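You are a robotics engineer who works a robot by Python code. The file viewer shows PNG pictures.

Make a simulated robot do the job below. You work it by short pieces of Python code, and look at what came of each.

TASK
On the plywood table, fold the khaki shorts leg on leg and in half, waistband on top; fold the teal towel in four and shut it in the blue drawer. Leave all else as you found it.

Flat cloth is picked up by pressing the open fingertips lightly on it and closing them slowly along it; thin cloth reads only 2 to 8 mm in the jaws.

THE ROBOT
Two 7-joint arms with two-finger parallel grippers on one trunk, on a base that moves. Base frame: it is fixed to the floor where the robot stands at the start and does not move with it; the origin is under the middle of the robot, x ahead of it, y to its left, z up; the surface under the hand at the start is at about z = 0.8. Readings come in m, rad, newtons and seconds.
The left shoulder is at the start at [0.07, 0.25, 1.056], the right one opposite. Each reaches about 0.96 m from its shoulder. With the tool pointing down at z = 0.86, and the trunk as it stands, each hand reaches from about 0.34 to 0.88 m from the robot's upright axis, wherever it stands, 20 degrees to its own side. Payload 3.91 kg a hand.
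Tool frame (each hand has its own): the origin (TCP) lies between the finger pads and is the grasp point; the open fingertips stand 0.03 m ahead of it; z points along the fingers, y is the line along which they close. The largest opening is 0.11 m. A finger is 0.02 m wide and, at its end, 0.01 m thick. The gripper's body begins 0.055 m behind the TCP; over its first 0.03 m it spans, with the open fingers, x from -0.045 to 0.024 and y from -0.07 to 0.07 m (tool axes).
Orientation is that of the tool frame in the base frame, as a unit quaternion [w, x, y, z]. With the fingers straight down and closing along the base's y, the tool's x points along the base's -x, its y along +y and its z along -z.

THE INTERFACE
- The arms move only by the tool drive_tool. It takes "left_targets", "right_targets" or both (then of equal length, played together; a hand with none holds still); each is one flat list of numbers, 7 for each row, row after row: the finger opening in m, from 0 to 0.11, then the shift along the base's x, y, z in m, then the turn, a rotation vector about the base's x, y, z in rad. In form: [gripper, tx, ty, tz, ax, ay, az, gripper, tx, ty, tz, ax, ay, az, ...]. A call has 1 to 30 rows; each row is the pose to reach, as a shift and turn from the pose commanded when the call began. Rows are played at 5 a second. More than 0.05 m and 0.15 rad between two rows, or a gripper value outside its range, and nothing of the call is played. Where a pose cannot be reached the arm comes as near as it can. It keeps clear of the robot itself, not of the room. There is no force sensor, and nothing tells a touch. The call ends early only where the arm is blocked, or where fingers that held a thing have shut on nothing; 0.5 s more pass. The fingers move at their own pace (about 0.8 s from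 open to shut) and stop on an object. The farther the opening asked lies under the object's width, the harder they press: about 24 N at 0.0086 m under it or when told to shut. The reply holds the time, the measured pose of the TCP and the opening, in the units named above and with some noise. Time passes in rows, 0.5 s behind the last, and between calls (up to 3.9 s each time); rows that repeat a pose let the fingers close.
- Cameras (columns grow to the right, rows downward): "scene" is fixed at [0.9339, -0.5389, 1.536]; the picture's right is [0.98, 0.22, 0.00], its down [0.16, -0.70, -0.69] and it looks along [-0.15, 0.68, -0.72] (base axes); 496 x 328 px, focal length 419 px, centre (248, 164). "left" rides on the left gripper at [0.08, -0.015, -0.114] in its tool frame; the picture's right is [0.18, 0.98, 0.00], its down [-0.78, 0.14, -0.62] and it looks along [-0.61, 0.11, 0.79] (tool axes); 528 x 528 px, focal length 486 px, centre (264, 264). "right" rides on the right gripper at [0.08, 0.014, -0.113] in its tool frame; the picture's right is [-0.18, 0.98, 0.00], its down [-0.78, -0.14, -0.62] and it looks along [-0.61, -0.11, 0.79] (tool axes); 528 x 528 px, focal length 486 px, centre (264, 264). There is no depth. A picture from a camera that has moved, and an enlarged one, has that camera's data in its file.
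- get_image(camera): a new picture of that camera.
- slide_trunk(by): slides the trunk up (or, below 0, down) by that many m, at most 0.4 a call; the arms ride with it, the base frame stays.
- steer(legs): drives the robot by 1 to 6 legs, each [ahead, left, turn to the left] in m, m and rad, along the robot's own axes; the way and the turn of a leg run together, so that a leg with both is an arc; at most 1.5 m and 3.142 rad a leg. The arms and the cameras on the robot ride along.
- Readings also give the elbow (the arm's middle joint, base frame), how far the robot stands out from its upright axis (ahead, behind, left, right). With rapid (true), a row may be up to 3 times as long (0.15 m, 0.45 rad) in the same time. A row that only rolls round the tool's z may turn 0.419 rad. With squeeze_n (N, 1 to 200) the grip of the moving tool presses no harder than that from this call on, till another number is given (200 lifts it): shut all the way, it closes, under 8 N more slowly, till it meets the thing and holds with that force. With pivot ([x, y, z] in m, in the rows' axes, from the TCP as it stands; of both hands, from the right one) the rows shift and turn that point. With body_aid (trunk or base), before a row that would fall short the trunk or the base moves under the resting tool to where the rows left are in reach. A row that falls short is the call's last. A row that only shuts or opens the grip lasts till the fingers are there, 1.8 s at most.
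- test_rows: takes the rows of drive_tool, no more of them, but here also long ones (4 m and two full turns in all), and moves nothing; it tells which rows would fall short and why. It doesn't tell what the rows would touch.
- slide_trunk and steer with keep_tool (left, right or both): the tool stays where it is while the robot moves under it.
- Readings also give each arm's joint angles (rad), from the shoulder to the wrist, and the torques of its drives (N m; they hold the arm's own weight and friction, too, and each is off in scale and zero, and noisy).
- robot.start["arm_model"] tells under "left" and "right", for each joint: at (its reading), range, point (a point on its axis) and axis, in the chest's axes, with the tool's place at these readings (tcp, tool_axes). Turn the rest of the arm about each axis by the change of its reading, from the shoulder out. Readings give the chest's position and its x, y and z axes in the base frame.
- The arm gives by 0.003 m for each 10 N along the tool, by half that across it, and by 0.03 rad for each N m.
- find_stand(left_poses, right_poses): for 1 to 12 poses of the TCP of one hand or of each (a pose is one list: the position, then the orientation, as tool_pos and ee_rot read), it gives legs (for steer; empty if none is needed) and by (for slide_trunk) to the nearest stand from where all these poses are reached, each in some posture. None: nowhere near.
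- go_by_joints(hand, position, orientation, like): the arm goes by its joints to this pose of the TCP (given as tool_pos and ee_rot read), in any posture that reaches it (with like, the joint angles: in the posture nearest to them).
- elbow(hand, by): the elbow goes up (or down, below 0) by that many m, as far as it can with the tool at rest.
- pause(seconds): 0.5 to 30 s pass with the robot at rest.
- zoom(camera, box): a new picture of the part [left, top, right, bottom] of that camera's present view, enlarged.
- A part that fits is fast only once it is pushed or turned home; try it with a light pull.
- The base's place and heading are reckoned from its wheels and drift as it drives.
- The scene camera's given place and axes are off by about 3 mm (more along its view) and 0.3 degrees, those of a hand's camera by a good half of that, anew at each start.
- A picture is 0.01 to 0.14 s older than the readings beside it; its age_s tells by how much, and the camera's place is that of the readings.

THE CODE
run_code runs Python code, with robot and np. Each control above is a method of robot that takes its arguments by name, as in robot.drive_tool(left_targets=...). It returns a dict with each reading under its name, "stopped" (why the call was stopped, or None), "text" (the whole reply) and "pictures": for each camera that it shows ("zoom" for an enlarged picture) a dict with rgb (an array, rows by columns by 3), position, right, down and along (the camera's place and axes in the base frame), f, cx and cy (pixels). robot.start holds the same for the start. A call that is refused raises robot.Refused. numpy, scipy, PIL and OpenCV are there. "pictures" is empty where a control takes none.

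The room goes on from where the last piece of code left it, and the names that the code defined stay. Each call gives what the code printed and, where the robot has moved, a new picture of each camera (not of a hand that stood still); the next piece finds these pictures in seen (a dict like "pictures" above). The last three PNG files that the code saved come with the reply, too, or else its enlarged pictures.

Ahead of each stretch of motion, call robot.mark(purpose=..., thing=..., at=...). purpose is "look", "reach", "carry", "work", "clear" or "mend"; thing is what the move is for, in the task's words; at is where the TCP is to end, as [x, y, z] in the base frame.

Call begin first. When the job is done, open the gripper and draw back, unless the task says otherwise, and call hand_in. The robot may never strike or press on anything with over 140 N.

Request:
begin()

```text
The code runs in /workdir/runs/start0.
clock: 0.0
left_tool_pos: [0.5744, 0.3878, 1.0022]
left_ee_rot: [0.002, 0.001, 1.0, -0.003]
left_finger_gap: 0.11
left_joint angles: [1.976, 1.068, -1.749, 1.71, -1.356, 1.71, -2.503]
left_joint torques: [18.66, -6.4, 7.94, -2.17, -0.2, -0.09, 0.09]
left_elbow: [0.2651, 0.5911, 1.136]
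right_tool_pos: [0.577, -0.1875, 1.0056]
right_ee_rot: [-0.004, 0.002, 1.0, -0.001]
right_finger_gap: 0.11
right_joint angles: [1.845, 0.71, -1.571, 1.742, -1.332, 1.712, -2.089]
right_joint torques: [24.17, -1.5, 7.68, -2.73, 0.07, 0.0, -0.05]
right_elbow: [0.375, -0.495, 1.142]
trunk travel left (down, up): [-0.491, 0.449]
robot x, y, heading: [0.0006, 0.0025, -0.001]
stands out: [0.63, 0.29, 0.67, 0.56]
chest position: [0.0039, 0.0008, 1.056]
chest axes: [[1.0, 0.0, -0.0039], [0.0, 1.0, -0.0006], [0.0039, 0.0006, 1.0]]
at 0 s; pictures: scene, right, left
```

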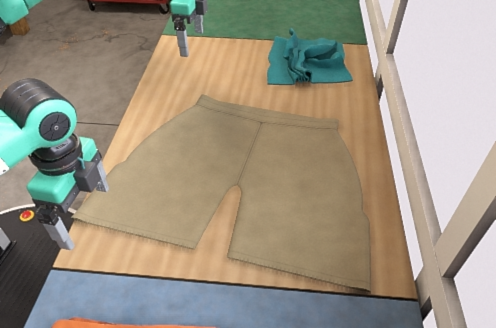

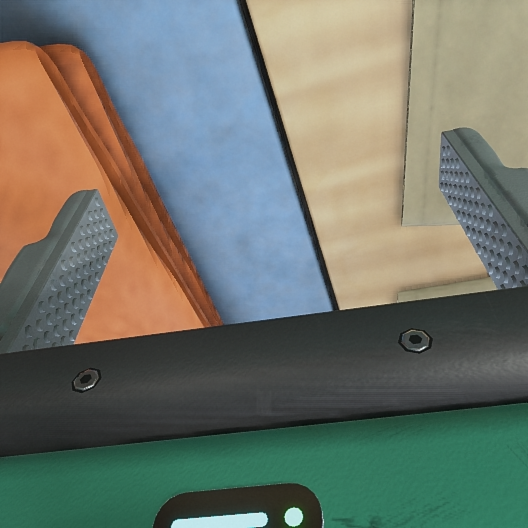

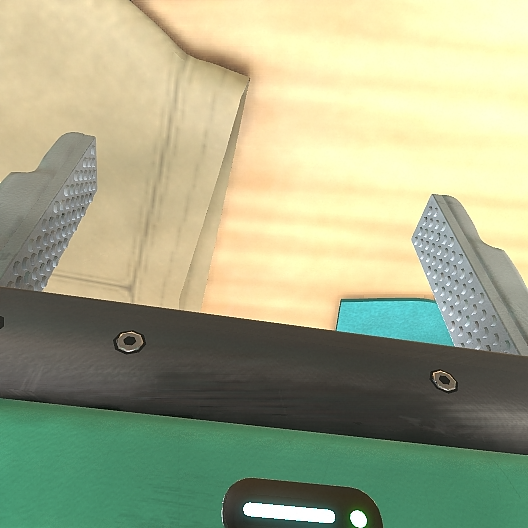

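```python
import numpy as np, cv2
from PIL import Image
print({k:(v if k not in('pictures','text') else None) for k,v in robot.start.items()})
P0=robot.start['pictures']
for k,v in P0.items():
    print(k,{a:b for a,b in v.items() if a!='rgb'})
def save(p,name,scale=1):
    im=p['rgb'] if isinstance(p,dict) else p
    im=np.asarray(im).astype(np.uint8)
    if scale!=1: im=cv2.resize(im,None,fx=scale,fy=scale,interpolation=cv2.INTER_CUBIC)
    Image.fromarray(im).save(name)
save(P0['scene'],'s0.png',3)
r=robot.zoom(camera='scene',box=[240,10,380,100]); print(r['text'])
save(r['pictures']['zoom'],'z0.png')
```

```text
{'stopped': None, 'text': None, 'clock': 0.0, 'left_tool_pos': [0.5744, 0.3878, 1.0022], 'left_ee_rot': [0.002, 0.001, 1.0, -0.003], 'left_finger_gap': 0.11, 'left_joint angles': [1.976, 1.068, -1.749, 1.71, -1.356, 1.71, -2.503], 'left_joint torques': [18.66, -6.4, 7.94, -2.17, -0.2, -0.09, 0.09], 'left_elbow': [0.2651, 0.5911, 1.136], 'right_tool_pos': [0.577, -0.1875, 1.0056], 'right_ee_rot': [-0.004, 0.002, 1.0, -0.001], 'right_finger_gap': 0.11, 'right_joint angles': [1.845, 0.71, -1.571, 1.742, -1.332, 1.712, -2.089], 'right_joint torques': [24.17, -1.5, 7.68, -2.73, 0.07, 0.0, -0.05], 'right_elbow': [0.375, -0.495, 1.142], 'trunk travel left (down, up)': [-0.491, 0.449], 'robot x, y, heading': [0.0006, 0.0025, -0.001], 'stands out': [0.63, 0.29, 0.67, 0.56], 'chest position': [0.0039, 0.0008, 1.056], 'chest axes': [[1.0, 0.0, -0.0039], [0.0, 1.0, -0.0006], [0.0039, 0.0006, 1.0]], 'pictures': None, 'arm_model': {'left': {'at': [1.97519, 1.06797, -1.74812, 1.7099, -1.35647, 1.71112, -2.5021], 'range': [[-1.15192, 2.96706], [-0.40143, 2.56563], [-2.56563, 2.56563], [0.03491, 2.51327], [-2.86234, 2.86234], [-2.00713, 2.00713], [-3.00197, 3.00197]], 'point':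 [[0.0659, 0.1737, 0.0007], [0.0659, 0.2493, 0.0007], [0.119, 0.3545, 0.0238], [0.2601, 0.5903, 0.0811], [0.365, 0.5363, 0.1034], [0.5643, 0.3875, 0.1416], [0.565, 0.3873, 0.0866]], 'axis': [[0.0, -1.0, -0.0006], [-0.397, -0.0006, 0.9178], [-0.4424, -0.8761, -0.1919], [0.2489, 0.0856, -0.9647], [-0.792, 0.5914, -0.1518], [0.5977, 0.8017, 0.005], [-0.0127, 0.0033, 0.9999]], 'slides': [False, False, False, False, False, False, False], 'tcp': [0.5667, 0.3869, -0.0484], 'tool_axes': [[-0.9999, 0.0011, -0.0127], [0.0012, 1.0, -0.0033], [0.0127, -0.0033, -0.9999]]}, 'right': {'at': [1.84534, 0.70983, -1.5708, 1.74219, -1.33151, 1.71199, -2.08829], 'range': [[-1.15192, 2.96706], [-0.40143, 2.56563], [-2.56563, 2.56563], [0.03491, 2.51327], [-2.86234, 2.86234], [-2.00713, 2.00713], [-3.00197, 3.00197]], 'point': [[0.0659, -0.1751, 0.0005], [0.0659, -0.2507, 0.0004], [0.1534, -0.3289, 0.0254], [0.3702, -0.4962, 0.0872], [0.445, -0.4048, 0.1087], [0.5691, -0.1888, 0.1443], [0.5691, -0.1888, 0.0893]], 'axis': [[0.0, -1.0, -0.0006], [0.2748, 0.0006, -0.9615], [0.7293, -0.6518, 0.208], [-0.2748, -0.0006, 0.9615], [0.4929, 0.8585, 0.1414], [-0.8671, 0.4981, -0.0011], [0.0012, 0.0, -1.0]], 'slides': [False, False, False, False, False, False, False], 'tcp': [0.5693, -0.1888, -0.0457], 'tool_axes': [[-1.0, 0.0038, -0.0012], [0.0038, 1.0, 0.0], [0.0012, 0.0, -1.0]]}}}
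scene {'position': array([ 0.9339, -0.5389,  1.536 ]), 'right': array([0.9753, 0.2207, 0.    ]), 'down': array([ 0.1588, -0.7016, -0.6947]), 'along': array([-0.1533,  0.6776, -0.7193]), 'f': 418.9, 'cx': 248.0, 'cy': 164.0, 'age_s': 0.056}
right {'position': array([ 0.4978, -0.1729,  1.1196]), 'right': array([ 0.1812,  0.9834, -0.0018]), 'down': array([ 0.7788, -0.1424,  0.6109]), 'along': array([ 0.6005, -0.1121, -0.7917]), 'f': 485.8, 'cx': 264.0, 'cy': 264.0, 'age_s': 0.045}
left {'position': array([0.495 , 0.3752, 1.1153]), 'right': array([-0.1779,  0.9841, -0.0051]), 'down': array([0.7723, 0.1427, 0.619 ]), 'along': array([ 0.6099,  0.1062, -0.7854]), 'f': 485.8, 'cx': 264.0, 'cy': 264.0, 'age_s': 0.026}
3.54 times; it has an f, cx and cy of its own
at 0 s; pictures: s0.png, z0.png
```

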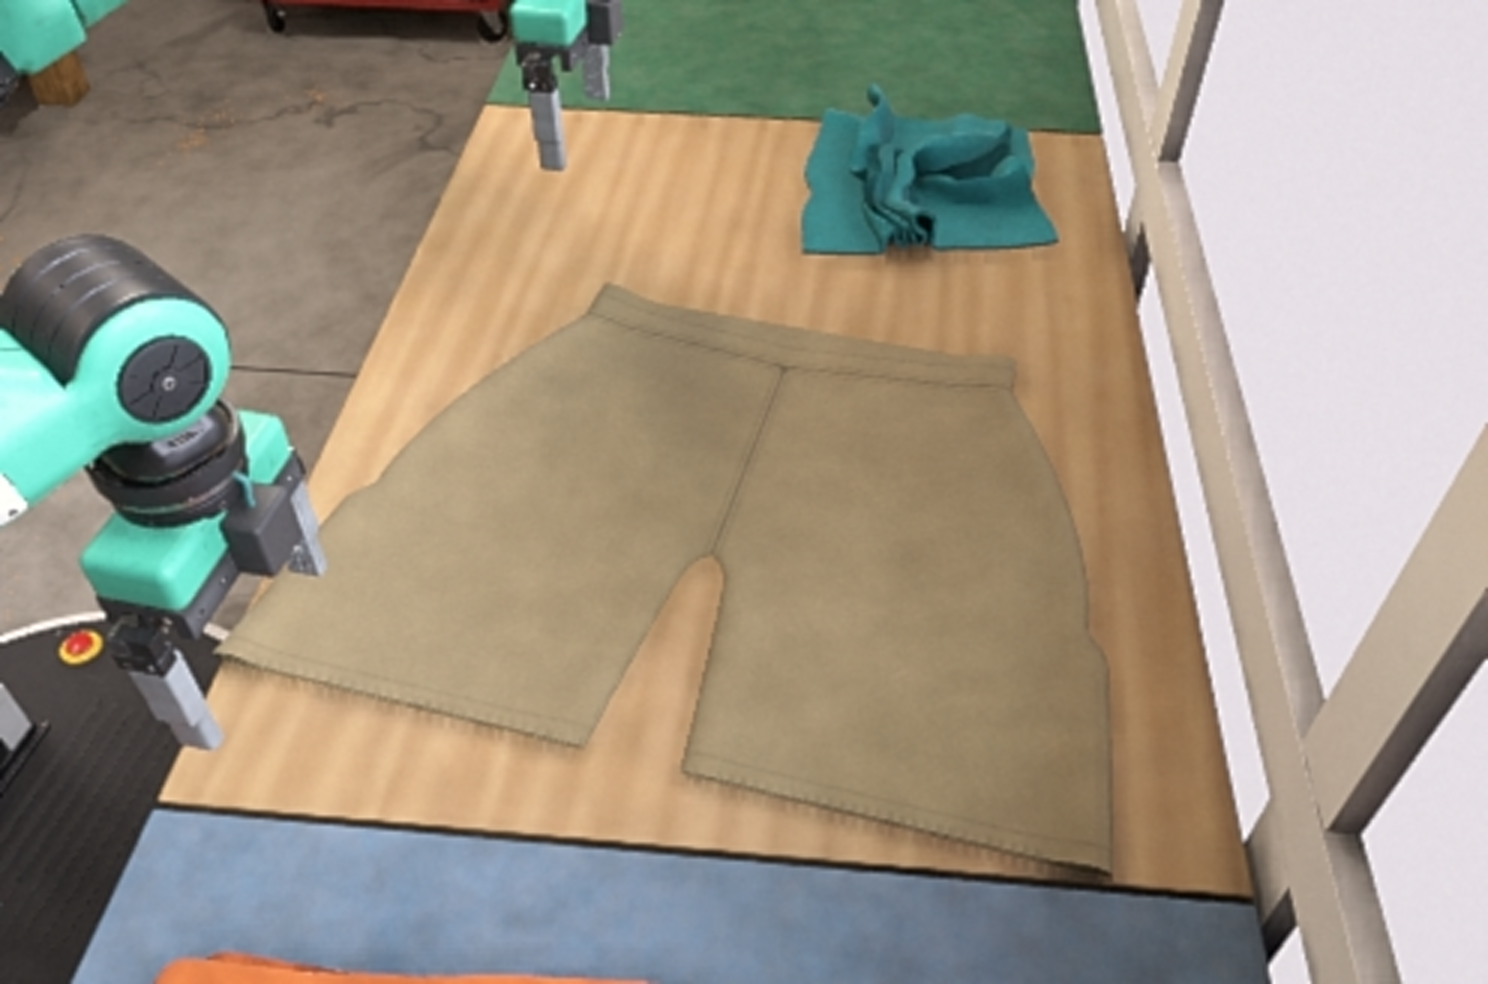

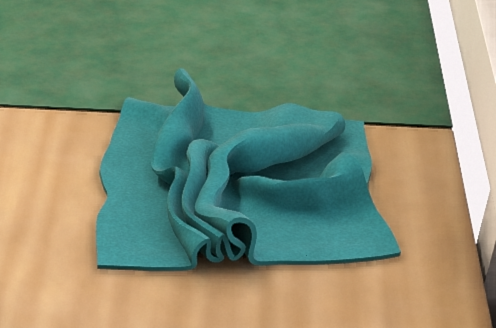

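```python
def bp(p,u,v,z=0.8):
    d=np.array(p['along'])+np.array(p['right'])*(u-p['cx'])/p['f']+np.array(p['down'])*(v-p['cy'])/p['f']
    o=np.array(p['position']); t=(z-o[2])/d[2]; return o+t*d
def proj(p,X):
    X=np.asarray(X,float); d=X-np.array(p['position'])
    a=d@np.array(p['along']); 
    return np.stack([p['cx']+p['f']*(d@np.array(p['right']))/a,p['cy']+p['f']*(d@np.array(p['down']))/a],-1)
def ortho(p,x0,x1,y0,y1,z=0.8,res=0.001,grid=0.05,name=None):
    # image: up = +x, left = +y
    xs=np.arange(x1,x0,-res); ys=np.arange(y1,y0,-res)
    X,Y=np.meshgrid(xs,ys,indexing='ij')
    W=np.stack([X,Y,np.full_like(X,z)],-1)
    uv=proj(p,W).astype(np.float32)
    im=cv2.remap(np.asarray(p['rgb']).astype(np.uint8),uv[...,0],uv[...,1],cv2.INTER_CUBIC)
    a=(W-np.array(p['position']))@np.array(p['along']); im[a<=0]=0
    im=np.ascontiguousarray(im)
    if grid:
        ov=im.copy()
        for gx in np.arange(np.ceil(x0/grid)*grid,x1,grid):
            r=int(round((x1-gx)/res)); cv2.line(ov,(0,r),(im.shape[1],r),(255,255,255),1)
        for gy in np.arange(np.ceil(y0/grid)*grid,y1,grid):
            c=int(round((y1-gy)/res)); cv2.line(ov,(c,0),(c,im.shape[0]),(255,255,255),1)
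        im=cv2.addWeighted(ov,0.3,im,0.7,0)
        for gx in np.arange(np.ceil(x0/grid)*grid,x1,grid):
            r=int(round((x1-gx)/res)); cv2.putText(im,'%.2f'%gx,(2,r-2),0,0.4,(255,0,0),1)
        for gy in np.arange(np.ceil(y0/grid)*grid,y1,grid):
            c=int(round((y1-gy)/res)); cv2.putText(im,'%.2f'%gy,(c+2,12),0,0.4,(255,0,0),1)
    if name: Image.fromarray(im).save(name)
    return im
ortho(P0['scene'],0.35,1.3,-0.35,0.95,name='o0.png')
S=P0['scene']
for n,(u,v) in dict(wbL=(608,284),wbR=(1015,360),wbmid=(795,330),crotch=(710,555),hemLo=(217,652),hemLi=(583,747),hemRi=(684,770),hemRo=(1112,875),tabNL=(160,803),tabNR=(1250,896),tabFL=(485,106),tabFR=(1100,135),t1=(803,252),t2=(1057,241),t3=(828,108),t4=(1028,130)).items():
    print(n,bp(S,(u-1)/3,(v-1)/3).round(3))
ortho(P0['left'],0.45,1.0,0.1,0.7,name='o1.png');ortho(P0['right'],0.45,1.0,-0.5,0.1,name='o2.png')
```

```text
wbL [0.585 0.4   0.8  ]
wbR [0.979 0.372 0.8  ]
wbmid [0.776 0.37  0.8  ]
crotch [0.765 0.083 0.8  ]
hemLo [ 0.439 -0.087  0.8  ]
hemLi [ 0.723 -0.105  0.8  ]
hemRi [ 0.794 -0.107  0.8  ]
hemRo [ 1.076 -0.121  0.8  ]
tabNL [ 0.464 -0.207  0.8  ]
tabNR [ 1.16  -0.116  0.8  ]
tabFL [0.346 0.696 0.8  ]
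tabFR [1.043 0.788 0.8  ]
t1 [0.76  0.494 0.8  ]
t2 [1.006 0.569 0.8  ]
t3 [0.734 0.779 0.8  ]
t4 [0.963 0.781 0.8  ]
at 0 s; pictures: o0.png, o1.png, o2.png
```

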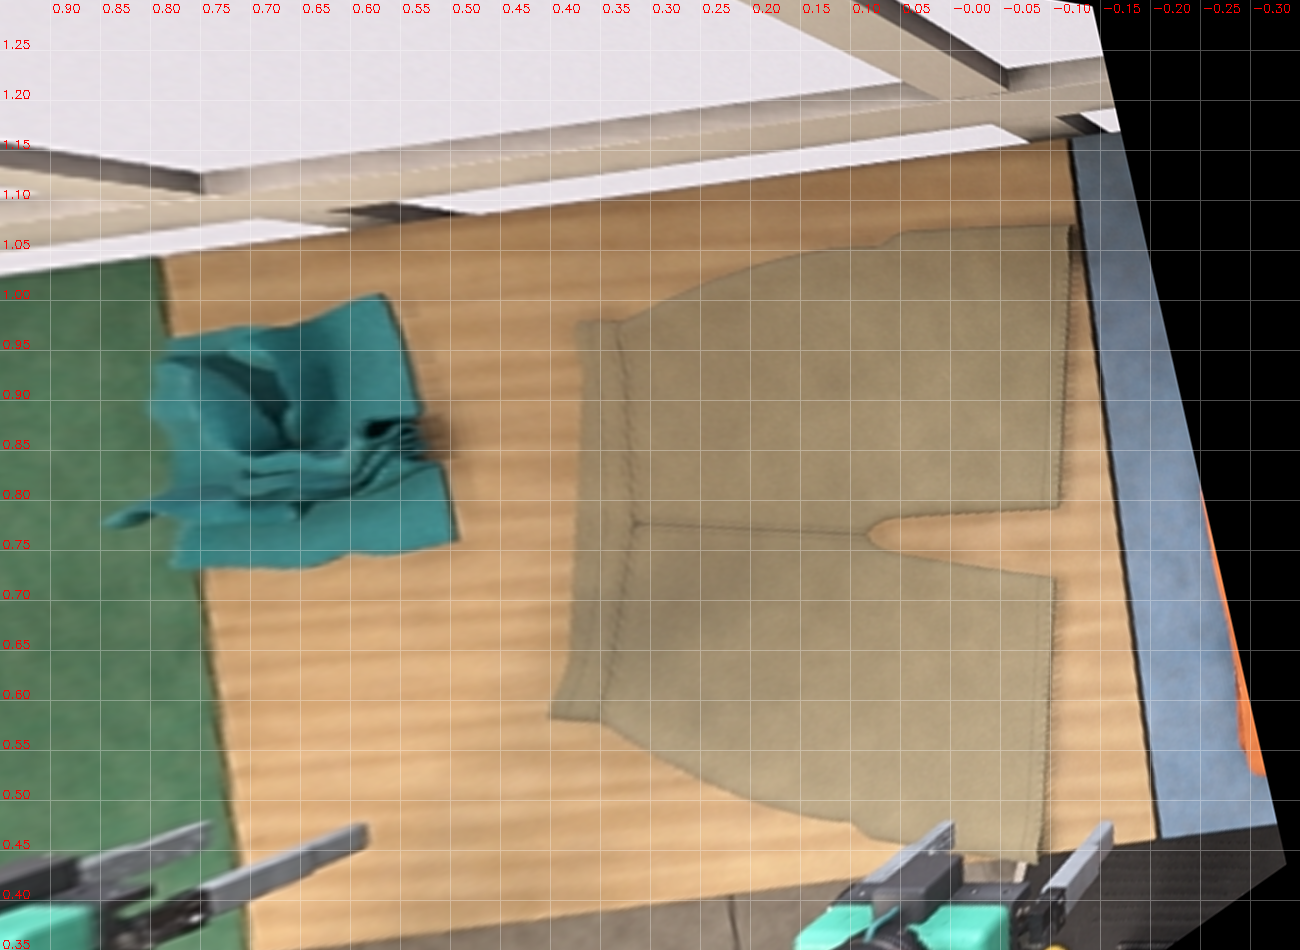

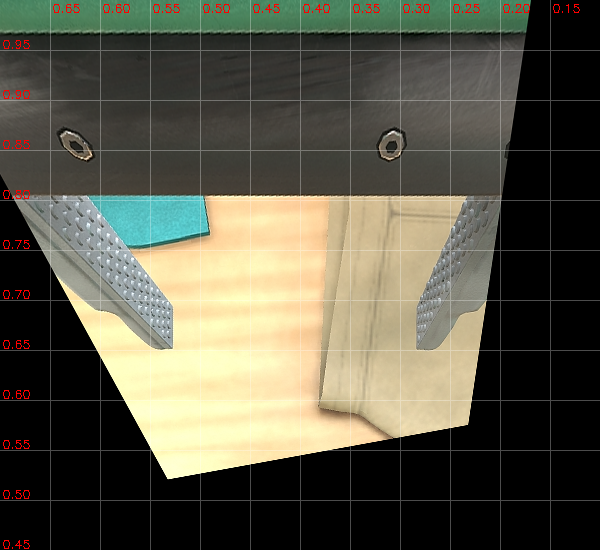

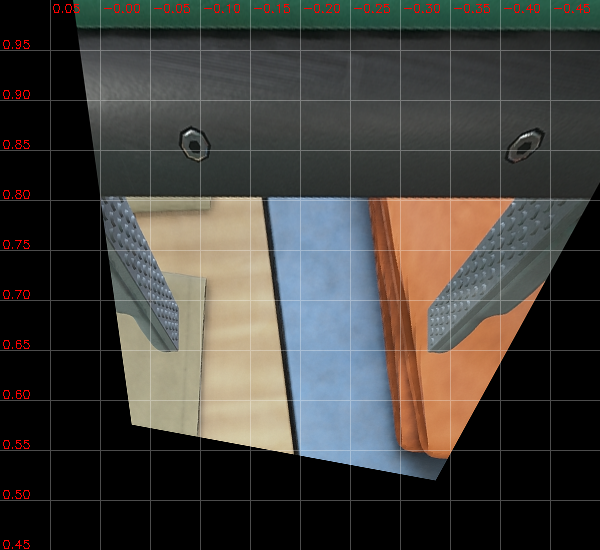

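```python
ims=[]
for b in ([0,0,165,110],[0,180,165,290],[0,218,165,328],[100,0,265,110]):
    r=robot.zoom(camera='scene',box=b); ims.append(r['pictures']['zoom']['rgb'])
print([i.shape for i in ims])
h=min(i.shape[0] for i in ims); w=min(i.shape[1] for i in ims)
ims=[i[:h,:w] for i in ims]
save(np.vstack([np.hstack(ims[:2]),np.hstack(ims[2:])]),'z1.png',1.5)
ims=[]
for b in ([180,80,290,153],[270,95,380,168],[10,170,120,243],[290,230,400,303]):
    r=robot.zoom(camera='scene',box=b); ims.append(r['pictures']['zoom']['rgb'])
h=min(i.shape[0] for i in ims); w=min(i.shape[1] for i in ims)
ims=[i[:h,:w] for i in ims]
save(np.vstack([np.hstack(ims[:2]),np.hstack(ims[2:])]),'z2.png',1.5)
def tri(obs):
    A=np.zeros((3,3));b=np.zeros(3);R=[]
    for p,u,v in obs:
        d=np.array(p['along'])+np.array(p['right'])*(u-p['cx'])/p['f']+np.array(p['down'])*(v-p['cy'])/p['f']; d/=np.linalg.norm(d)
        M=np.eye(3)-np.outer(d,d); A+=M; b+=M@np.array(p['position']); R.append((M,np.array(p['position'])))
    X=np.linalg.solve(A,b); return X,[float(np.linalg.norm(M@(X-o))) for M,o in R]
print(tri([(S,802/3,251/3),(P0['left'],341,299)]))
print(tri([(S,607/3,283/3),(P0['left'],249,76)]))
print(tri([(S,582/3,746/3),(P0['right'],402,225)]))
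print(tri([(S,683/3,769/3),(P0['right'],397,291)]))
```

```text
[(328, 496, 3), (328, 496, 3), (328, 496, 3), (328, 496, 3)]
(array([0.76107718, 0.48865673, 0.80458315]), [0.0008826874093008495, 0.0008826874093009969])
(array([0.59004047, 0.38219734, 0.81278391]), [0.0017824923551514726, 0.001782492355151248])
(array([ 0.72229064, -0.10460857,  0.79948959]), [0.00031882578738976977, 0.0003188257873897136])
(array([ 0.79334383, -0.107746  ,  0.79794093]), [0.001986526567680763, 0.00198652656768065])
at 0 s; pictures: z1.png, z2.png
```

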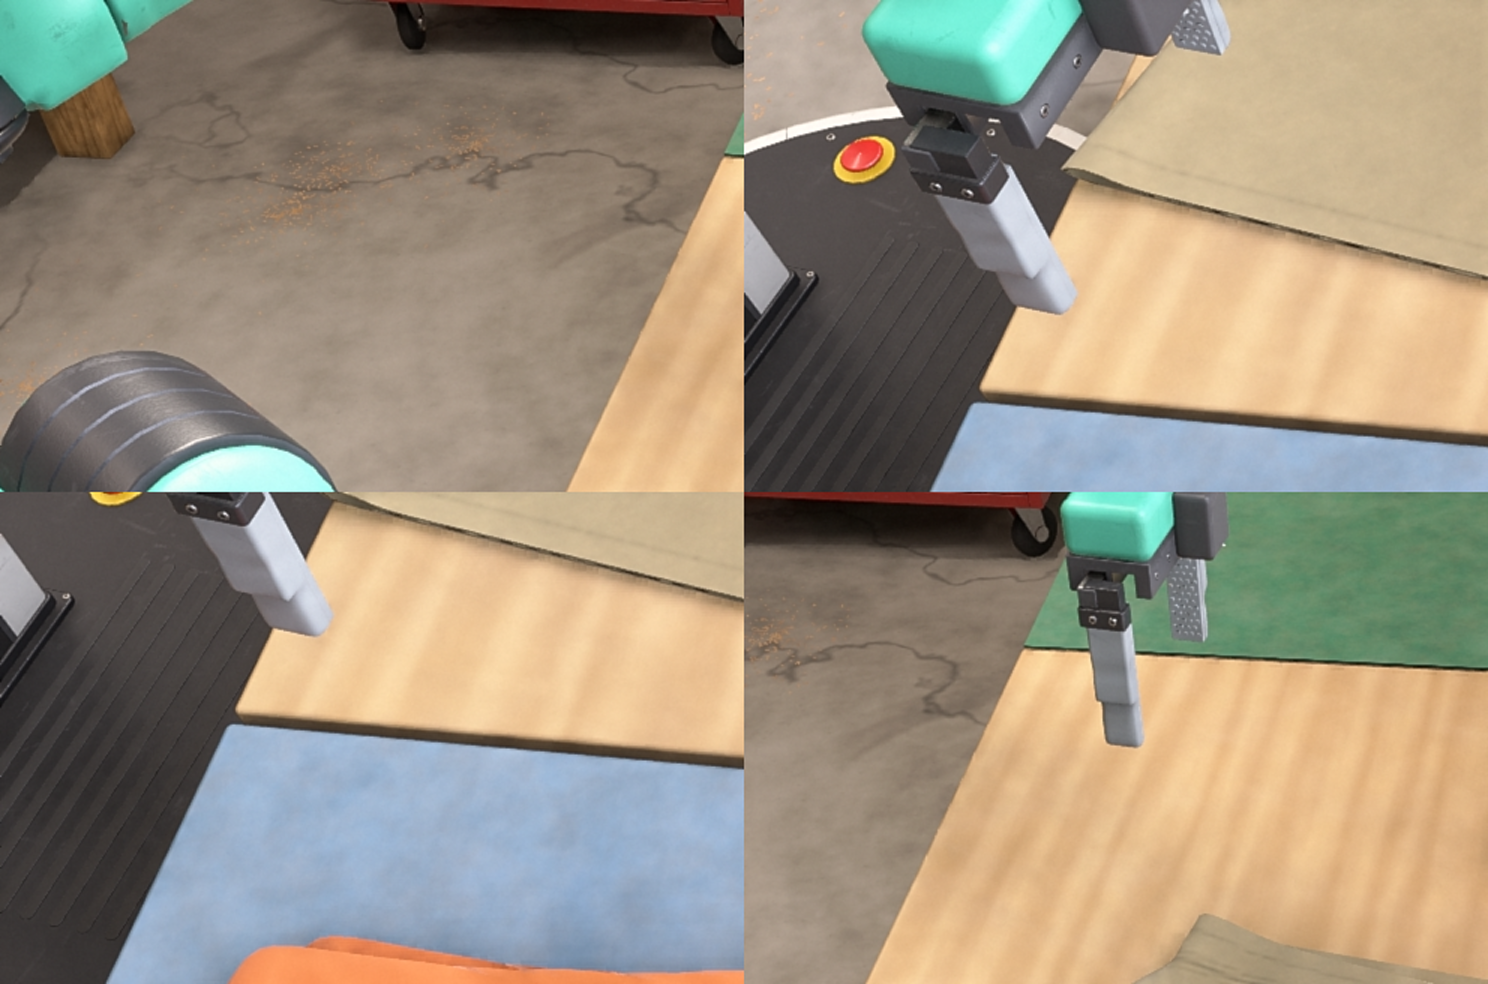

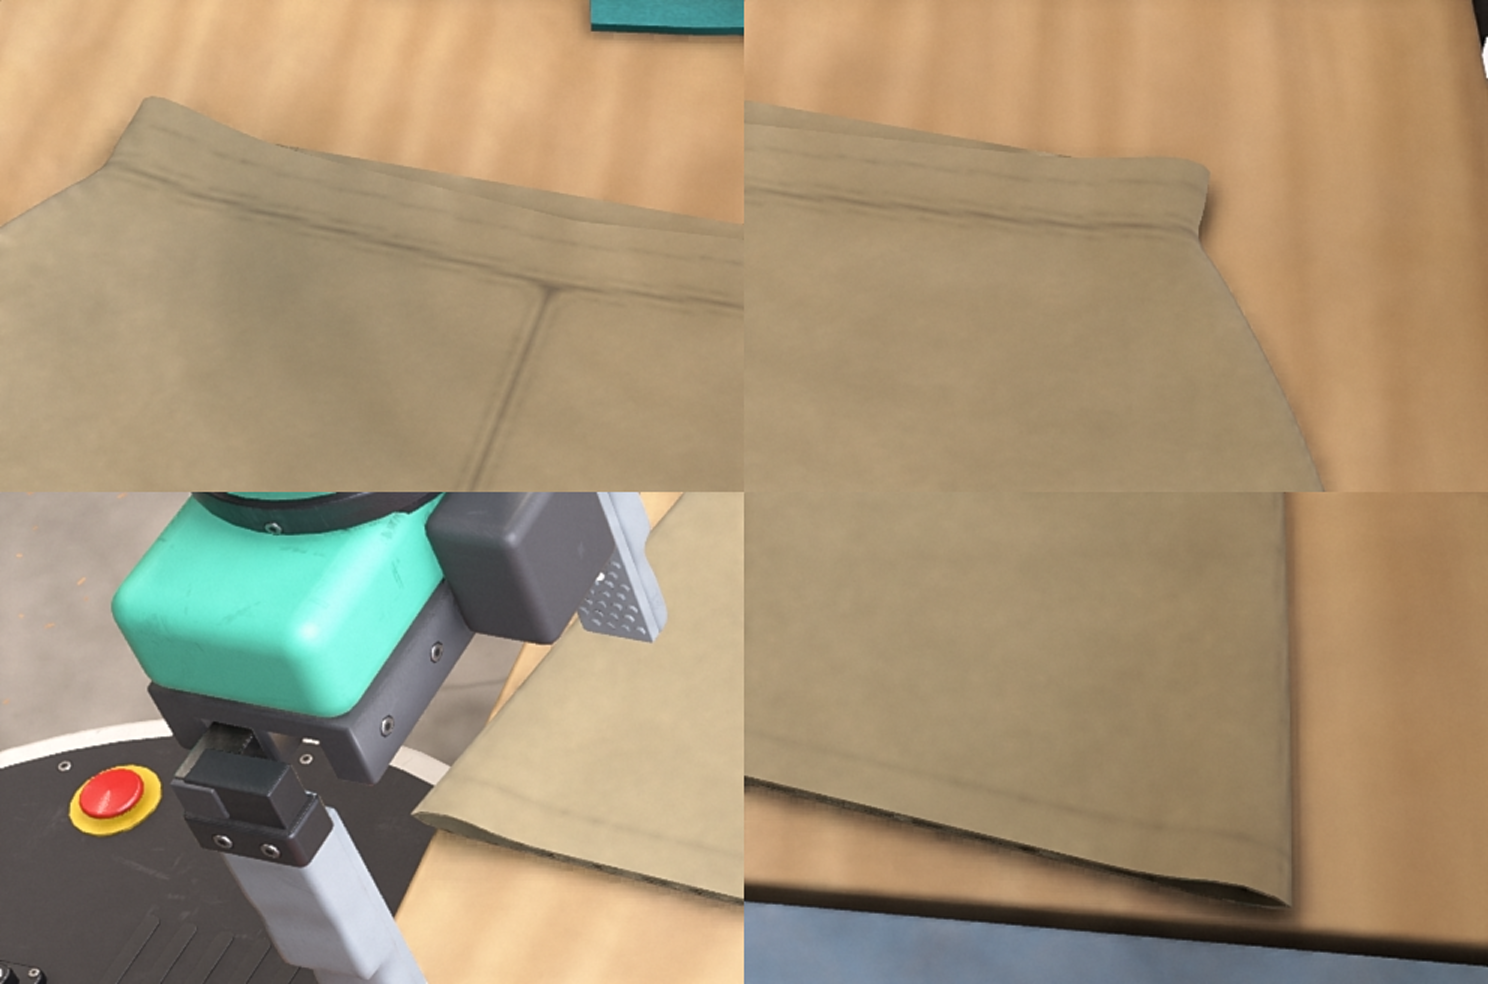

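```python
from scipy.spatial.transform import Rotation as Rot, Slerp, RotationSpline
from scipy.interpolate import PchipInterpolator, CubicSpline
R0=Rot.from_matrix(np.diag([-1.,1,-1]))
def q2R(q): return Rot.from_quat([q[1],q[2],q[3],q[0]])
def R2q(R): q=R.as_quat(); return [float(q[3]),float(q[0]),float(q[1]),float(q[2])]
def ori(yaw=0,pitch=0,roll=0,spin=0):
    # degrees; pitch>0: fingers lean to +x of the yawed frame; roll>0: lean to +y; spin about tool z
    return Rot.from_euler('z',yaw,degrees=True)*Rot.from_euler('y',-pitch,degrees=True)*Rot.from_euler('x',roll,degrees=True)*R0*Rot.from_euler('z',spin,degrees=True)
last=robot.start
cmd={};grip={'left':0.11,'right':0.11}
def sync(r,hands=('left','right')):
    for h in hands: cmd[h]=(np.array(r[h+'_tool_pos'],float),q2R(r[h+'_ee_rot']))
sync(last)
def show(r,tq=False):
    print('t',r.get('clock'),'stopped:',r.get('stopped'),'base',r.get('robot x, y, heading'),'chest z',r.get('chest position',[0,0,0])[2])
    for h in('left','right'):
        if h+'_tool_pos' in r:
            e=np.array(r[h+'_tool_pos'])-cmd[h][0]; er=(q2R(r[h+'_ee_rot'])*cmd[h][1].inv()).as_rotvec()
            print(' ',h,r[h+'_tool_pos'],'err mm',(e*1000).round(1),'rot',er.round(3),'gap',r[h+'_finger_gap'],'elbow',r.get(h+'_elbow'))
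            if tq: print('     q',r[h+'_joint angles'],'tq',r[h+'_joint torques'])
def dense(h,wps,M=400):
    # wps: list of (pos,Rot,grip); a smooth curve from the commanded pose through them; knots evenly spaced so both hands stay in step
    P=np.array([cmd[h][0]]+[np.array(w[0],float) for w in wps]); Rs=Rot.concatenate([cmd[h][1]]+[w[1] for w in wps]); G=np.array([grip[h]]+[w[2] for w in wps])
    return P,Rs,G
def plan(W,v=0.04,w=0.12,ease=True,nmin=2,linear=False):
    D={h:dense(h,W[h]) for h in W}
    K=len(next(iter(D.values()))[0])
    seg=np.zeros(K-1)
    for h,(P,Rs,G) in D.items():
        assert len(P)==K
        seg=np.maximum(seg,np.linalg.norm(np.diff(P,axis=0),axis=1)/v)
        seg=np.maximum(seg,np.array([(Rs[i+1]*Rs[i].inv()).magnitude() for i in range(K-1)])/w)
    seg=np.maximum(seg,0.3); t=np.r_[0,np.cumsum(seg)]
    n=max(nmin,int(np.ceil(t[-1]+(1.5 if ease else 0))))
    while True:
        sp=np.ones(n)
        if ease and n>=4: sp[0]=0.5; sp[-1]=0.35; sp[-2]=0.75
        s=np.r_[0,np.cumsum(sp)]/sp.sum()*t[-1]; s[-1]=t[-1]; s=np.clip(s,0,t[-1])
        out={};ok=True
        for h,(P,Rs,G) in D.items():
            pp=np.stack([np.interp(s,t,P[:,i]) for i in range(3)],1) if (linear or K==2) else PchipInterpolator(t,P)(s)
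            rr=Slerp(t,Rs)(s); gg=np.interp(s,t,G)
            if np.linalg.norm(np.diff(pp,axis=0),axis=1).max()>0.048 or (rr[1:]*rr[:-1].inv()).magnitude().max()>0.145: ok=False
            out[h]=[(pp[i],rr[i],gg[i]) for i in range(1,n+1)]
        if ok: return out
        n+=1
def flat(h,rows):
    p0,r0=cmd[h]; o=[]
    for p,r,g in rows: o+= [float(np.clip(g,0,0.11))]+[float(x) for x in (np.array(p)-p0)]+[float(x) for x in (r*r0.inv()).as_rotvec()]
    return o
def test(rows):
    n=len(next(iter(rows.values()))); idx=np.unique(np.linspace(0,n-1,min(n,30)).round().astype(int))
    r=robot.test_rows(**{h+'_targets':flat(h,[rows[h][i] for i in idx]) for h in rows}); print(n,'rows:',r['text']); return r
def play(rows,quiet=False,tq=False,**kw):
    global last
    n=len(next(iter(rows.values())))
    for a in range(0,n,30):
        part={h:rows[h][a:a+30] for h in rows}
        r=robot.drive_tool(**{h+'_targets':flat(h,part[h]) for h in part},**kw); last=r
        for h in part: cmd[h]=(np.array(part[h][-1][0],float),part[h][-1][1]); grip[h]=part[h][-1][2]
        if r['stopped']:
            print('STOPPED',r['text']); show(r,True); sync(r,list(part)); return r
    if not quiet: show(r,tq)
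    return r
def pose7(p,R): return [float(x) for x in p]+R2q(R)
for pit in (0,15,25,35):
    r=robot.find_stand(left_poses=[pose7([0.955,0.335,0.826],ori(-3,pit)),pose7([0.60,0.35,0.84],ori(-3,40))],right_poses=[pose7([1.055,-0.085,0.826],ori(-3,pit)),pose7([0.46,-0.06,0.84],ori(-3,40))])
    print(pit,r['text'])
look=plan({'right':[([0.30,-0.40,1.0],ori(3,0,65),0.11)]}); test(look)
```

```text
0 legs: [[0.375, 0.15, 0.0], [0.0, 0.0, 0.262]]
by: 0.2
15 legs: [[0.375, 0.225, 0.0]]
by: 0.2
25 legs: [[0.375, 0.225, 0.0]]
by: 0.2
35 legs: [[0.375, 0.225, 0.0]]
by: 0.2
11 rows: every row is in reach
at 0 s; pictures: scene
```

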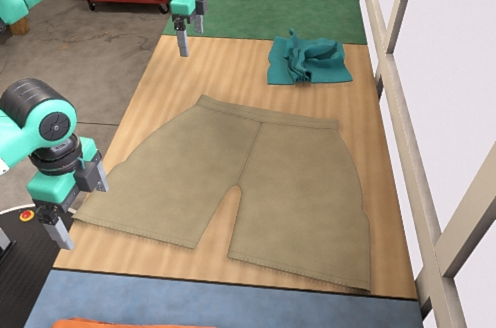

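```python
from scipy.optimize import least_squares
AM=robot.start['arm_model']
def fk(h,q):
    m=AM[h]; R=np.eye(3); t=np.zeros(3); pts=[];axs=[]
    for i in range(7):
        a=np.array(m['axis'][i]); a/=np.linalg.norm(a); p=np.array(m['point'][i])
        pts.append(R@p+t); axs.append(R@a)
        Ri=Rot.from_rotvec(a*(q[i]-m['at'][i])).as_matrix()
        t=t+R@(p-Ri@p); R=R@Ri
    T=np.array(m['tool_axes']).T
    return R@np.array(m['tcp'])+t, R@T, np.array(pts), np.array(axs)
def chest(r): return np.array(r['chest position']), np.array(r['chest axes']).T
c,C=chest(robot.start)
for h in('left','right'):
    p,Rm,pts,ax=fk(h,robot.start[h+'_joint angles']); print(c+C@p, robot.start[h+'_tool_pos'], c+C@pts[3])
def ik(h,p,R,stand,q0,mar=0.05):
    bx,by,bh,cz=stand; Cz=Rot.from_euler('z',bh).as_matrix(); pc=Cz.T@(np.array(p)-[bx,by,cz]); Rc=Cz.T@R.as_matrix()
    rg=np.array(AM[h]['range']); lo=rg[:,0]+mar; hi=rg[:,1]-mar; q0=np.clip(q0,lo+1e-3,hi-1e-3)
    def f(q):
        a,b,_,_=fk(h,q); return np.r_[(a-pc)*10,Rot.from_matrix(b@Rc.T).as_rotvec()*2,(q-q0)*0.01]
    s=least_squares(f,q0,bounds=(lo,hi),max_nfev=60); e=f(s.x)
    return s.x,np.linalg.norm(e[:3])/10,np.linalg.norm(e[3:6])/2
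qL=np.array(robot.start['left_joint angles']);qR=np.array(robot.start['right_joint angles'])
for stand in [(0.10,0.10,0.13,1.056),(0.125,0.12,0.15,1.056),(0.2,0.12,0.15,1.056),(0.25,0.12,0.13,1.056),(0.25,0.12,0.13,1.15)]:
  for pit in (0,15,30):
    a=ik('left',[0.955,0.335,0.826],ori(-3,pit),stand,qL); b=ik('right',[1.055,-0.085,0.826],ori(-3,pit),stand,qR)
    print(stand,pit,'L',round(a[1],3),round(a[2],3),a[0].round(2),'R',round(b[1],3),round(b[2],3),b[0].round(2))
  for pit in (0,20,40):
    a=ik('left',[0.60,0.35,0.84],ori(-3,pit),stand,qL); b=ik('right',[0.46,-0.06,0.84],ori(-3,pit),stand,qR)
    print('   near',pit,'L',round(a[1],3),round(a[2],3),a[0].round(2),'R',round(b[1],3),round(b[2],3),b[0].round(2))
```

```text
[0.57048349 0.38756328 1.00522348] [0.5744, 0.3878, 1.0022] [0.26424681 0.59115648 1.13586793]
[ 0.57314688 -0.18821226  1.00796577] [0.577, -0.1875, 1.0056] [ 0.37443011 -0.49540149  1.14193519]
(0.1, 0.1, 0.13, 1.056) 0 L 0.029 0.149 [ 1.52 -0.02 -1.63  0.29 -1.57  1.38 -2.95] R 0.048 0.219 [ 1.51  0.12 -1.6   0.12 -1.56  1.3  -2.95]
(0.1, 0.1, 0.13, 1.056) 15 L 0.005 0.029 [ 1.52  0.02 -1.65  0.37 -1.57  1.21 -2.95] R 0.023 0.099 [ 1.51  0.11 -1.71  0.1  -1.49  1.14 -2.95]
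(0.1, 0.1, 0.13, 1.056) 30 L 0.0 0.0 [ 1.55  0.2  -1.79  0.76 -1.64  0.93 -2.69] R 0.0 0.0 [ 1.51  0.19 -1.74  0.3  -1.59  0.96 -2.79]
   near 0 L 0.0 0.0 [ 1.7   0.76 -1.81  1.94 -1.53  1.4  -2.16] R 0.01 0.05 [ 1.55  0.97 -1.65  2.46 -1.61  1.53 -1.46]
   near 20 L 0.0 0.0 [ 1.64  0.86 -1.77  2.15 -1.93  1.28 -1.97] R 0.043 0.197 [ 1.24  0.84 -1.36  2.46 -1.89  1.84 -1.39]
   near 40 L 0.0 0.0 [ 1.49  0.94 -1.72  2.3  -2.43  1.23 -1.79] R 0.07 0.305 [ 1.47  0.61 -1.77  2.46 -2.17  1.96 -1.05]
(0.125, 0.12, 0.15, 1.056) 0 L 0.019 0.097 [ 1.52 -0.07 -1.61  0.29 -1.57  1.43 -2.95] R 0.031 0.145 [ 1.52  0.18 -1.59  0.15 -1.56  1.37 -2.95]
(0.125, 0.12, 0.15, 1.056) 15 L 0.0 0.0 [ 1.55  0.04 -1.77  0.51 -1.47  1.21 -2.86] R 0.005 0.024 [ 1.51  0.18 -1.64  0.15 -1.55  1.22 -2.95]
(0.125, 0.12, 0.15, 1.056) 30 L 0.0 0.0 [ 1.57  0.22 -1.8   0.9  -1.71  0.94 -2.56] R 0.0 0.0 [ 1.54  0.43 -1.76  0.71 -1.72  0.97 -2.57]
   near 0 L 0.0 0.0 [ 1.7   0.72 -1.8   2.01 -1.54  1.4  -2.07] R 0.029 0.136 [ 1.47  1.04 -1.58  2.46 -1.54  1.58 -1.52]
   near 20 L 0.0 0.0 [ 1.63  0.81 -1.75  2.2  -1.96  1.31 -1.89] R 0.061 0.288 [ 1.15  0.89 -1.26  2.46 -1.82  1.89 -1.42]
   near 40 L 0.0 0.0 [ 1.48  0.88 -1.71  2.35 -2.46  1.3  -1.72] R 0.089 0.4 [ 1.54  0.56 -1.88  2.46 -2.06  1.96 -0.91]
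(0.2, 0.12, 0.15, 1.056) 0 L 0.0 0.0 [ 1.58  0.15 -1.77  0.77 -1.42  1.45 -2.74] R 0.0 0.0 [ 1.54  0.36 -1.69  0.52 -1.47  1.49 -2.77]
(0.2, 0.12, 0.15, 1.056) 15 L 0.0 0.0 [ 1.6   0.3  -1.78  1.08 -1.59  1.19 -2.54] R 0.0 0.0 [ 1.57  0.54 -1.73  0.93 -1.63  1.23 -2.52]
(0.2, 0.12, 0.15, 1.056) 30 L 0.0 0.0 [ 1.59  0.4  -1.78  1.3  -1.89  1.   -2.3 ] R 0.0 0.0 [ 1.57  0.65 -1.76  1.18 -1.9   1.03 -2.27]
   near 0 L 0.0 0.0 [ 1.7   0.81 -1.81  2.24 -1.58  1.41 -1.93] R 0.066 0.312 [ 1.36  0.93 -1.52  2.46 -1.43  1.67 -1.4 ]
   near 20 L 0.0 0.0 [ 1.61  0.89 -1.75  2.42 -2.01  1.38 -1.75] R 0.096 0.455 [ 1.29  0.67 -1.5   2.46 -1.66  1.96 -1.08]
   near 40 L 0.025 0.079 [ 1.62  0.88 -1.88  2.46 -2.4   1.31 -1.6 ] R 0.106 0.504 [ 1.64 -0.23 -2.27  2.46 -1.72  1.96  0.03]
(0.25, 0.12, 0.13, 1.056) 0 L 0.0 0.0 [ 1.61  0.33 -1.78  1.12 -1.45  1.42 -2.56] R 0.0 0.0 [ 1.56  0.51 -1.7   0.91 -1.5   1.47 -2.57]
(0.25, 0.12, 0.13, 1.056) 15 L 0.0 0.0 [ 1.62  0.44 -1.79  1.35 -1.66  1.2  -2.38] R 0.0 0.0 [ 1.58  0.64 -1.73  1.19 -1.69  1.24 -2.37]
(0.25, 0.12, 0.13, 1.056) 30 L 0.0 0.0 [ 1.58  0.53 -1.76  1.54 -1.98  1.05 -2.17] R 0.0 0.0 [ 1.57  0.72 -1.75  1.39 -1.98  1.07 -2.14]
   near 0 L 0.0 0.0 [ 1.7   0.88 -1.81  2.4  -1.61  1.41 -1.82] R 0.088 0.41 [ 1.34  0.78 -1.57  2.46 -1.39  1.7  -1.25]
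   near 20 L 0.022 0.099 [ 1.75  0.89 -1.9   2.46 -1.9   1.33 -1.7 ] R 0.111 0.527 [ 1.41  0.29 -1.76  2.46 -1.56  1.96 -0.63]
   near 40 L 0.06 0.22 [ 1.78  0.84 -2.03  2.46 -2.22  1.26 -1.55] R 0.109 0.511 [ 1.56 -0.35 -2.23  2.46 -1.6   1.96  0.15]
(0.25, 0.12, 0.13, 1.15) 0 L 0.0 0.0 [ 1.48  0.3  -1.81  1.05 -1.51  1.3  -2.58] R 0.0 0.0 [ 1.44  0.47 -1.72  0.83 -1.52  1.34 -2.6 ]
(0.25, 0.12, 0.13, 1.15) 15 L 0.0 0.0 [ 1.49  0.41 -1.83  1.29 -1.75  1.08 -2.37] R 0.0 0.0 [ 1.46  0.6  -1.77  1.12 -1.73  1.1  -2.37]
(0.25, 0.12, 0.13, 1.15) 30 L 0.0 0.0 [ 1.43  0.5  -1.79  1.46 -2.12  0.95 -2.13] R 0.0 0.0 [ 1.44  0.68 -1.79  1.32 -2.07  0.94 -2.09]
   near 0 L 0.0 0.0 [ 1.47  0.86 -1.88  2.33 -1.88  1.34 -1.8 ] R 0.069 0.312 [ 0.63  0.81 -1.26  2.46 -1.98  1.9  -1.4 ]
   near 20 L 0.007 0.023 [ 1.38  0.91 -1.88  2.46 -2.34  1.35 -1.64] R 0.09 0.384 [ 1.2   0.22 -2.22  2.46 -2.2   1.96 -0.45]
   near 40 L 0.035 0.079 [ 1.45  0.84 -2.16  2.46 -2.81  1.32 -1.37] R 0.074 0.347 [ 1.36 -0.35 -2.52  2.46 -1.97  1.96  0.24]
at 0 s; pictures: none, as the robot has not moved
```

```python
rows=plan({'left':[([0.592,0.355,0.895],ori(-3,12),0.042)],'right':[([0.445,-0.06,0.895],ori(-3,5),0.042)]})
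r=test(rows)
if 'every row' in r['text']:
    robot.mark(purpose='reach',thing='khaki shorts (near waist and hem corners)',at=[0.458,-0.055,0.83])
    play(rows,tq=True)
```

```text
7 rows: every row is in reach
t 2.6 stopped: None base [0.0006, 0.0025, -0.001] chest z 1.0559
  left [0.5914, 0.3547, 0.8962] err mm [-0.6 -0.3  1.2] rot [-0.001  0.001  0.004] gap 0.0421 elbow [0.266, 0.5959, 1.1009]
     q [1.819, 1.093, -1.808, 1.868, -1.607, 1.361, -2.414] tq [18.69, -3.38, 8.14, -1.57, -0.29, -0.22, 0.08]
  right [0.4438, -0.0609, 0.8956] err mm [-1.2 -0.9  0.6] rot [-0.002 -0.003  0.002] gap 0.0421 elbow [0.423, -0.4301, 1.1131]
     q [1.737, 0.517, -1.653, 2.154, -1.545, 1.503, -1.461] tq [23.07, 0.16, 7.79, -1.29, -0.01, 0.03, 0.03]
at 3 s; pictures: scene, right, left
```

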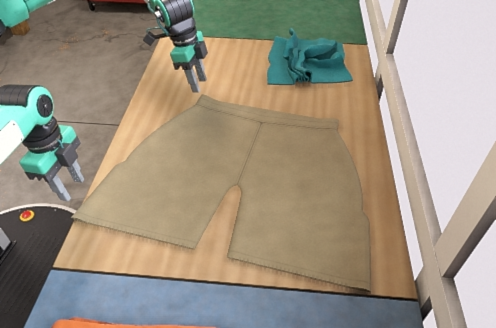

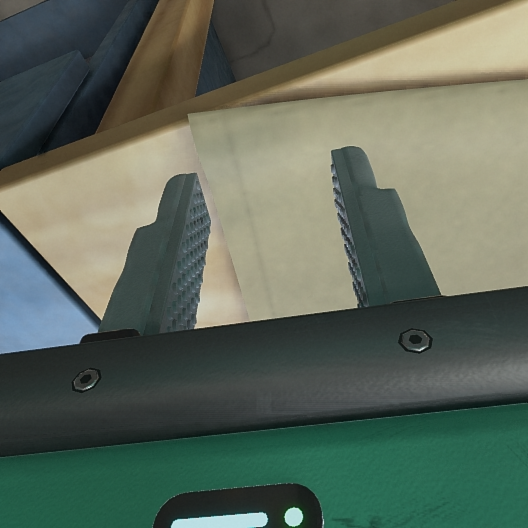

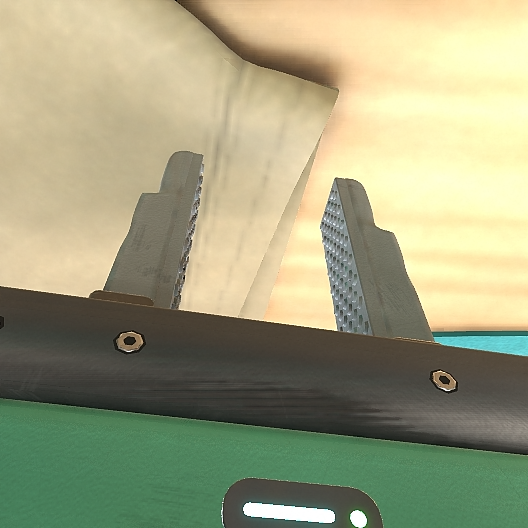

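```python
P1=dict(seen)
r=robot.zoom(camera='right',box=[0,0,300,200]); z=r['pictures']['zoom']; 
save(np.clip((z['rgb']/255.)**0.6*255,0,255),'z1.png',2)
S=P0['scene']
print('hem',tri([(P1['right'],188,114),(S,216/3-0.33,652/3-0.33)]), bp(P1['right'],188,114,0.80))
print('waist',tri([(P1['left'],338,90),(P0['left'],249,76)]),tri([(P1['left'],243,61),(P0['left'],187,55)]))
print('table corner edge', [bp(P1['right'],0,200,z).round(3) for z in (0.79,0.795,0.8)])
a=ortho(P1['right'],0.40,0.62,-0.22,0.08,res=0.0005,grid=0.02); b=ortho(P1['left'],0.52,0.74,0.22,0.52,z=0.805,res=0.0005,grid=0.02)
save(np.hstack([b,a]),'o1.png')
for u,v in[(160,0),(213,0),(97,130),(196,95),(234,82),(212,25),(85,55),(0,75)]:
    print((u,v),[bp(P1['right'],u,v,z).round(2)[:2].tolist() for z in (0,0.2,0.4,0.6,0.7)])
```

```text
hem (array([ 0.44132009, -0.09118134,  0.80572172]), [0.001144905694856581, 0.001144905694856658]) [ 0.44309733 -0.09352551  0.8       ]
waist (array([0.58800393, 0.3812734 , 0.81412694]), [2.7773220552541328e-05, 2.777322055244636e-05]) (array([0.58379527, 0.34298849, 0.81007291]), [8.354701681243634e-05, 8.354701681240956e-05])
table corner edge [array([ 0.47 , -0.208,  0.79 ]), array([ 0.468, -0.204,  0.795]), array([ 0.465, -0.2  ,  0.8  ])]
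(160, 0) [[0.57, -0.27], [0.53, -0.23], [0.48, -0.18], [0.44, -0.14], [0.42, -0.11]]
(213, 0) [[0.59, -0.18], [0.54, -0.15], [0.5, -0.12], [0.45, -0.1], [0.43, -0.08]]
(97, 130) [[0.78, -0.51], [0.7, -0.41], [0.61, -0.32], [0.53, -0.23], [0.48, -0.18]]
(196, 95) [[0.76, -0.27], [0.68, -0.22], [0.6, -0.18], [0.52, -0.13], [0.48, -0.11]]
(234, 82) [[0.75, -0.18], [0.67, -0.15], [0.59, -0.13], [0.51, -0.1], [0.47, -0.08]]
(212, 25) [[0.63, -0.19], [0.58, -0.16], [0.52, -0.13], [0.47, -0.1], [0.44, -0.09]]
(85, 55) [[0.63, -0.46], [0.57, -0.37], [0.52, -0.29], [0.46, -0.21], [0.44, -0.17]]
(0, 75) [[0.62, -0.65], [0.57, -0.52], [0.52, -0.4], [0.46, -0.28], [0.44, -0.22]]
at 3 s; pictures: z1.png, o1.png
```

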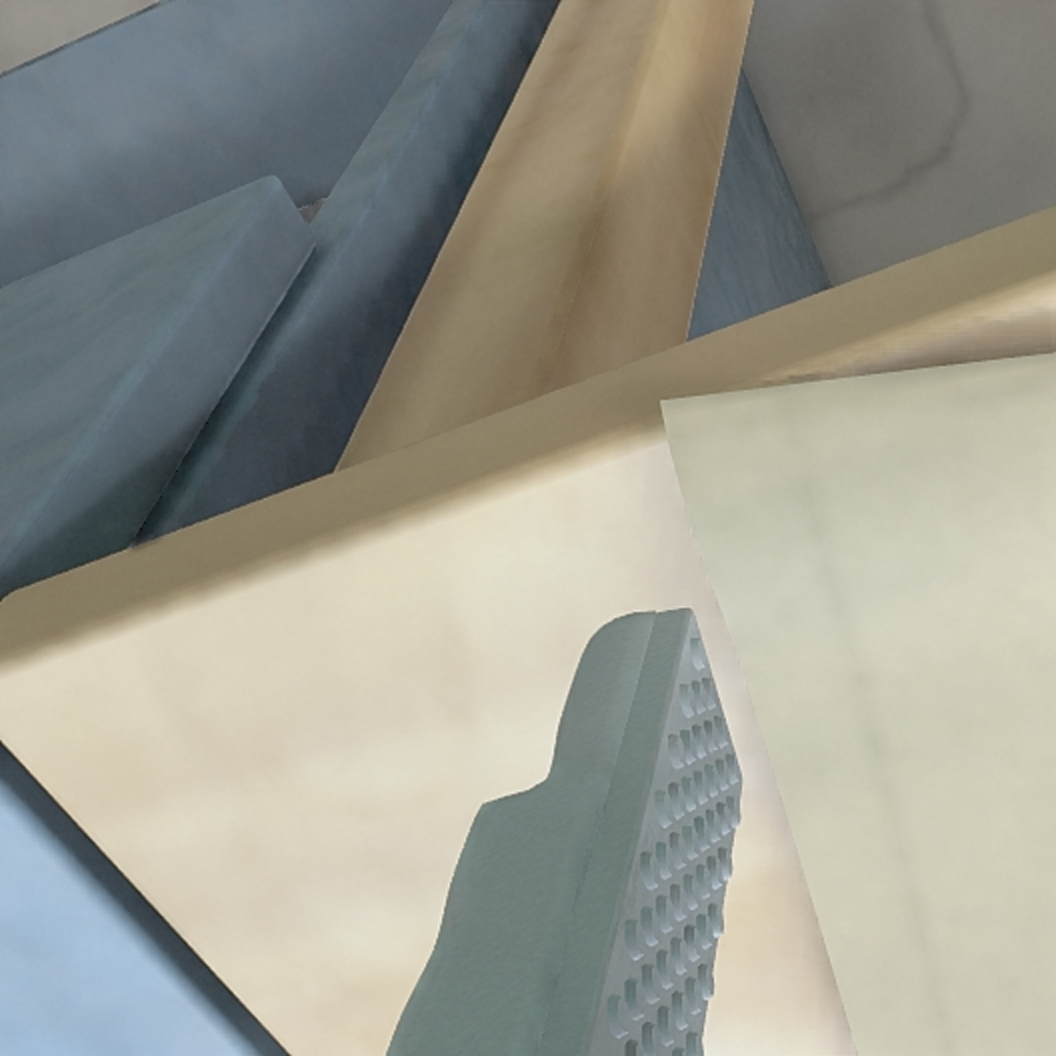

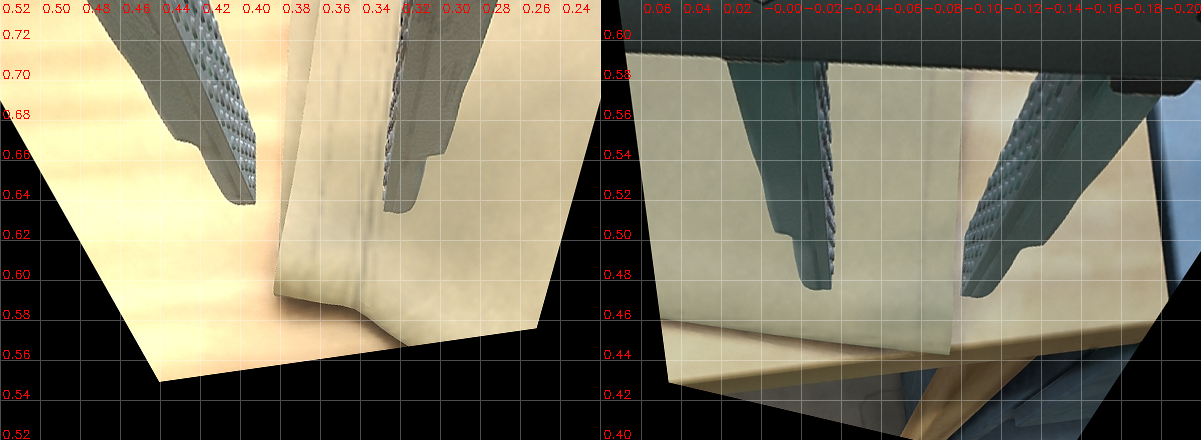

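```python
def tipz(R):
    M=R.as_matrix(); return 0.03*(-M[2,2])+0.01*abs(M[2,0])
Rg=ori(-3,15); tz=tipz(Rg); print(tz)
gl=np.array([0.603,0.351]); gr=np.array([0.463,-0.058])
rows=plan({'left':[([*gl,0.806+tz],Rg,0.042)],'right':[([*gr,0.806+tz],Rg,0.042)]},v=0.025)
play(rows,tq=True)
def jac_force(h,r,r0):
    # vertical force estimate from torque change
    c,C=chest(r); p,Rm,pts,ax=fk(h,r[h+'_joint angles'])
    J=np.array([np.cross(ax[i],p-pts[i]) for i in range(7)])@C.T
    dt=np.array(r[h+'_joint torques'])-np.array(r0[h+'_joint torques'])
    return (-np.linalg.lstsq(J,dt,rcond=None)[0]).round(1)
rfree=last
rows={'left':[(np.array([*gl,z+tz]),Rg,0.042) for z in(0.802,0.798)],'right':[(np.array([*gr,z+tz]),Rg,0.042) for z in(0.802,0.798)]}
play(rows,tq=True)
for h in('left','right'): print(h,jac_force(h,last,rfree))
```

```text
0.03156596523969726
t 3.9 stopped: None base [0.0006, 0.0025, -0.001] chest z 1.0559
  left [0.6022, 0.3506, 0.839] err mm [-0.8 -0.4  1.4] rot [0.003 0.003 0.002] gap 0.0421 elbow [0.2741, 0.5941, 1.081]
     q [1.716, 1.079, -1.834, 1.866, -1.73, 1.229, -2.372] tq [18.81, -2.05, 8.18, -0.51, -0.38, -0.18, 0.15]
  right [0.4625, -0.059, 0.8383] err mm [-0.5 -1.   0.7] rot [ 0.003 -0.001  0.002] gap 0.0421 elbow [0.43, -0.422, 1.0862]
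     q [1.665, 0.494, -1.765, 2.183, -1.854, 1.449, -1.368] tq [22.56, -1.04, 7.52, -0.39, -0.07, 0.16, -0.11]
t 4.7 stopped: None base [0.0006, 0.0025, -0.001] chest z 1.0563
  left [0.602, 0.3507, 0.8368] err mm [-1.  -0.3  7.2] rot [ 0.002 -0.003  0.002] gap 0.0421 elbow [0.2749, 0.593, 1.0791]
     q [1.707, 1.079, -1.836, 1.864, -1.742, 1.22, -2.367] tq [11.53, -3.93, 3.73, -0.1, 0.23, -0.51, 0.15]
  right [0.462, -0.0588, 0.8349] err mm [-1.  -0.8  5.3] rot [-0.002 -0.005  0.002] gap 0.042 elbow [0.4311, -0.421, 1.0839]
     q [1.658, 0.489, -1.772, 2.178, -1.866, 1.447, -1.367] tq [18.56, -1.57, 3.73, 0.37, 0.74, -0.27, -0.1]
left [-3.7  3.6 14.6]
right [ 1.7 -0.1  9.8]
at 5 s; pictures: scene, right, left
```

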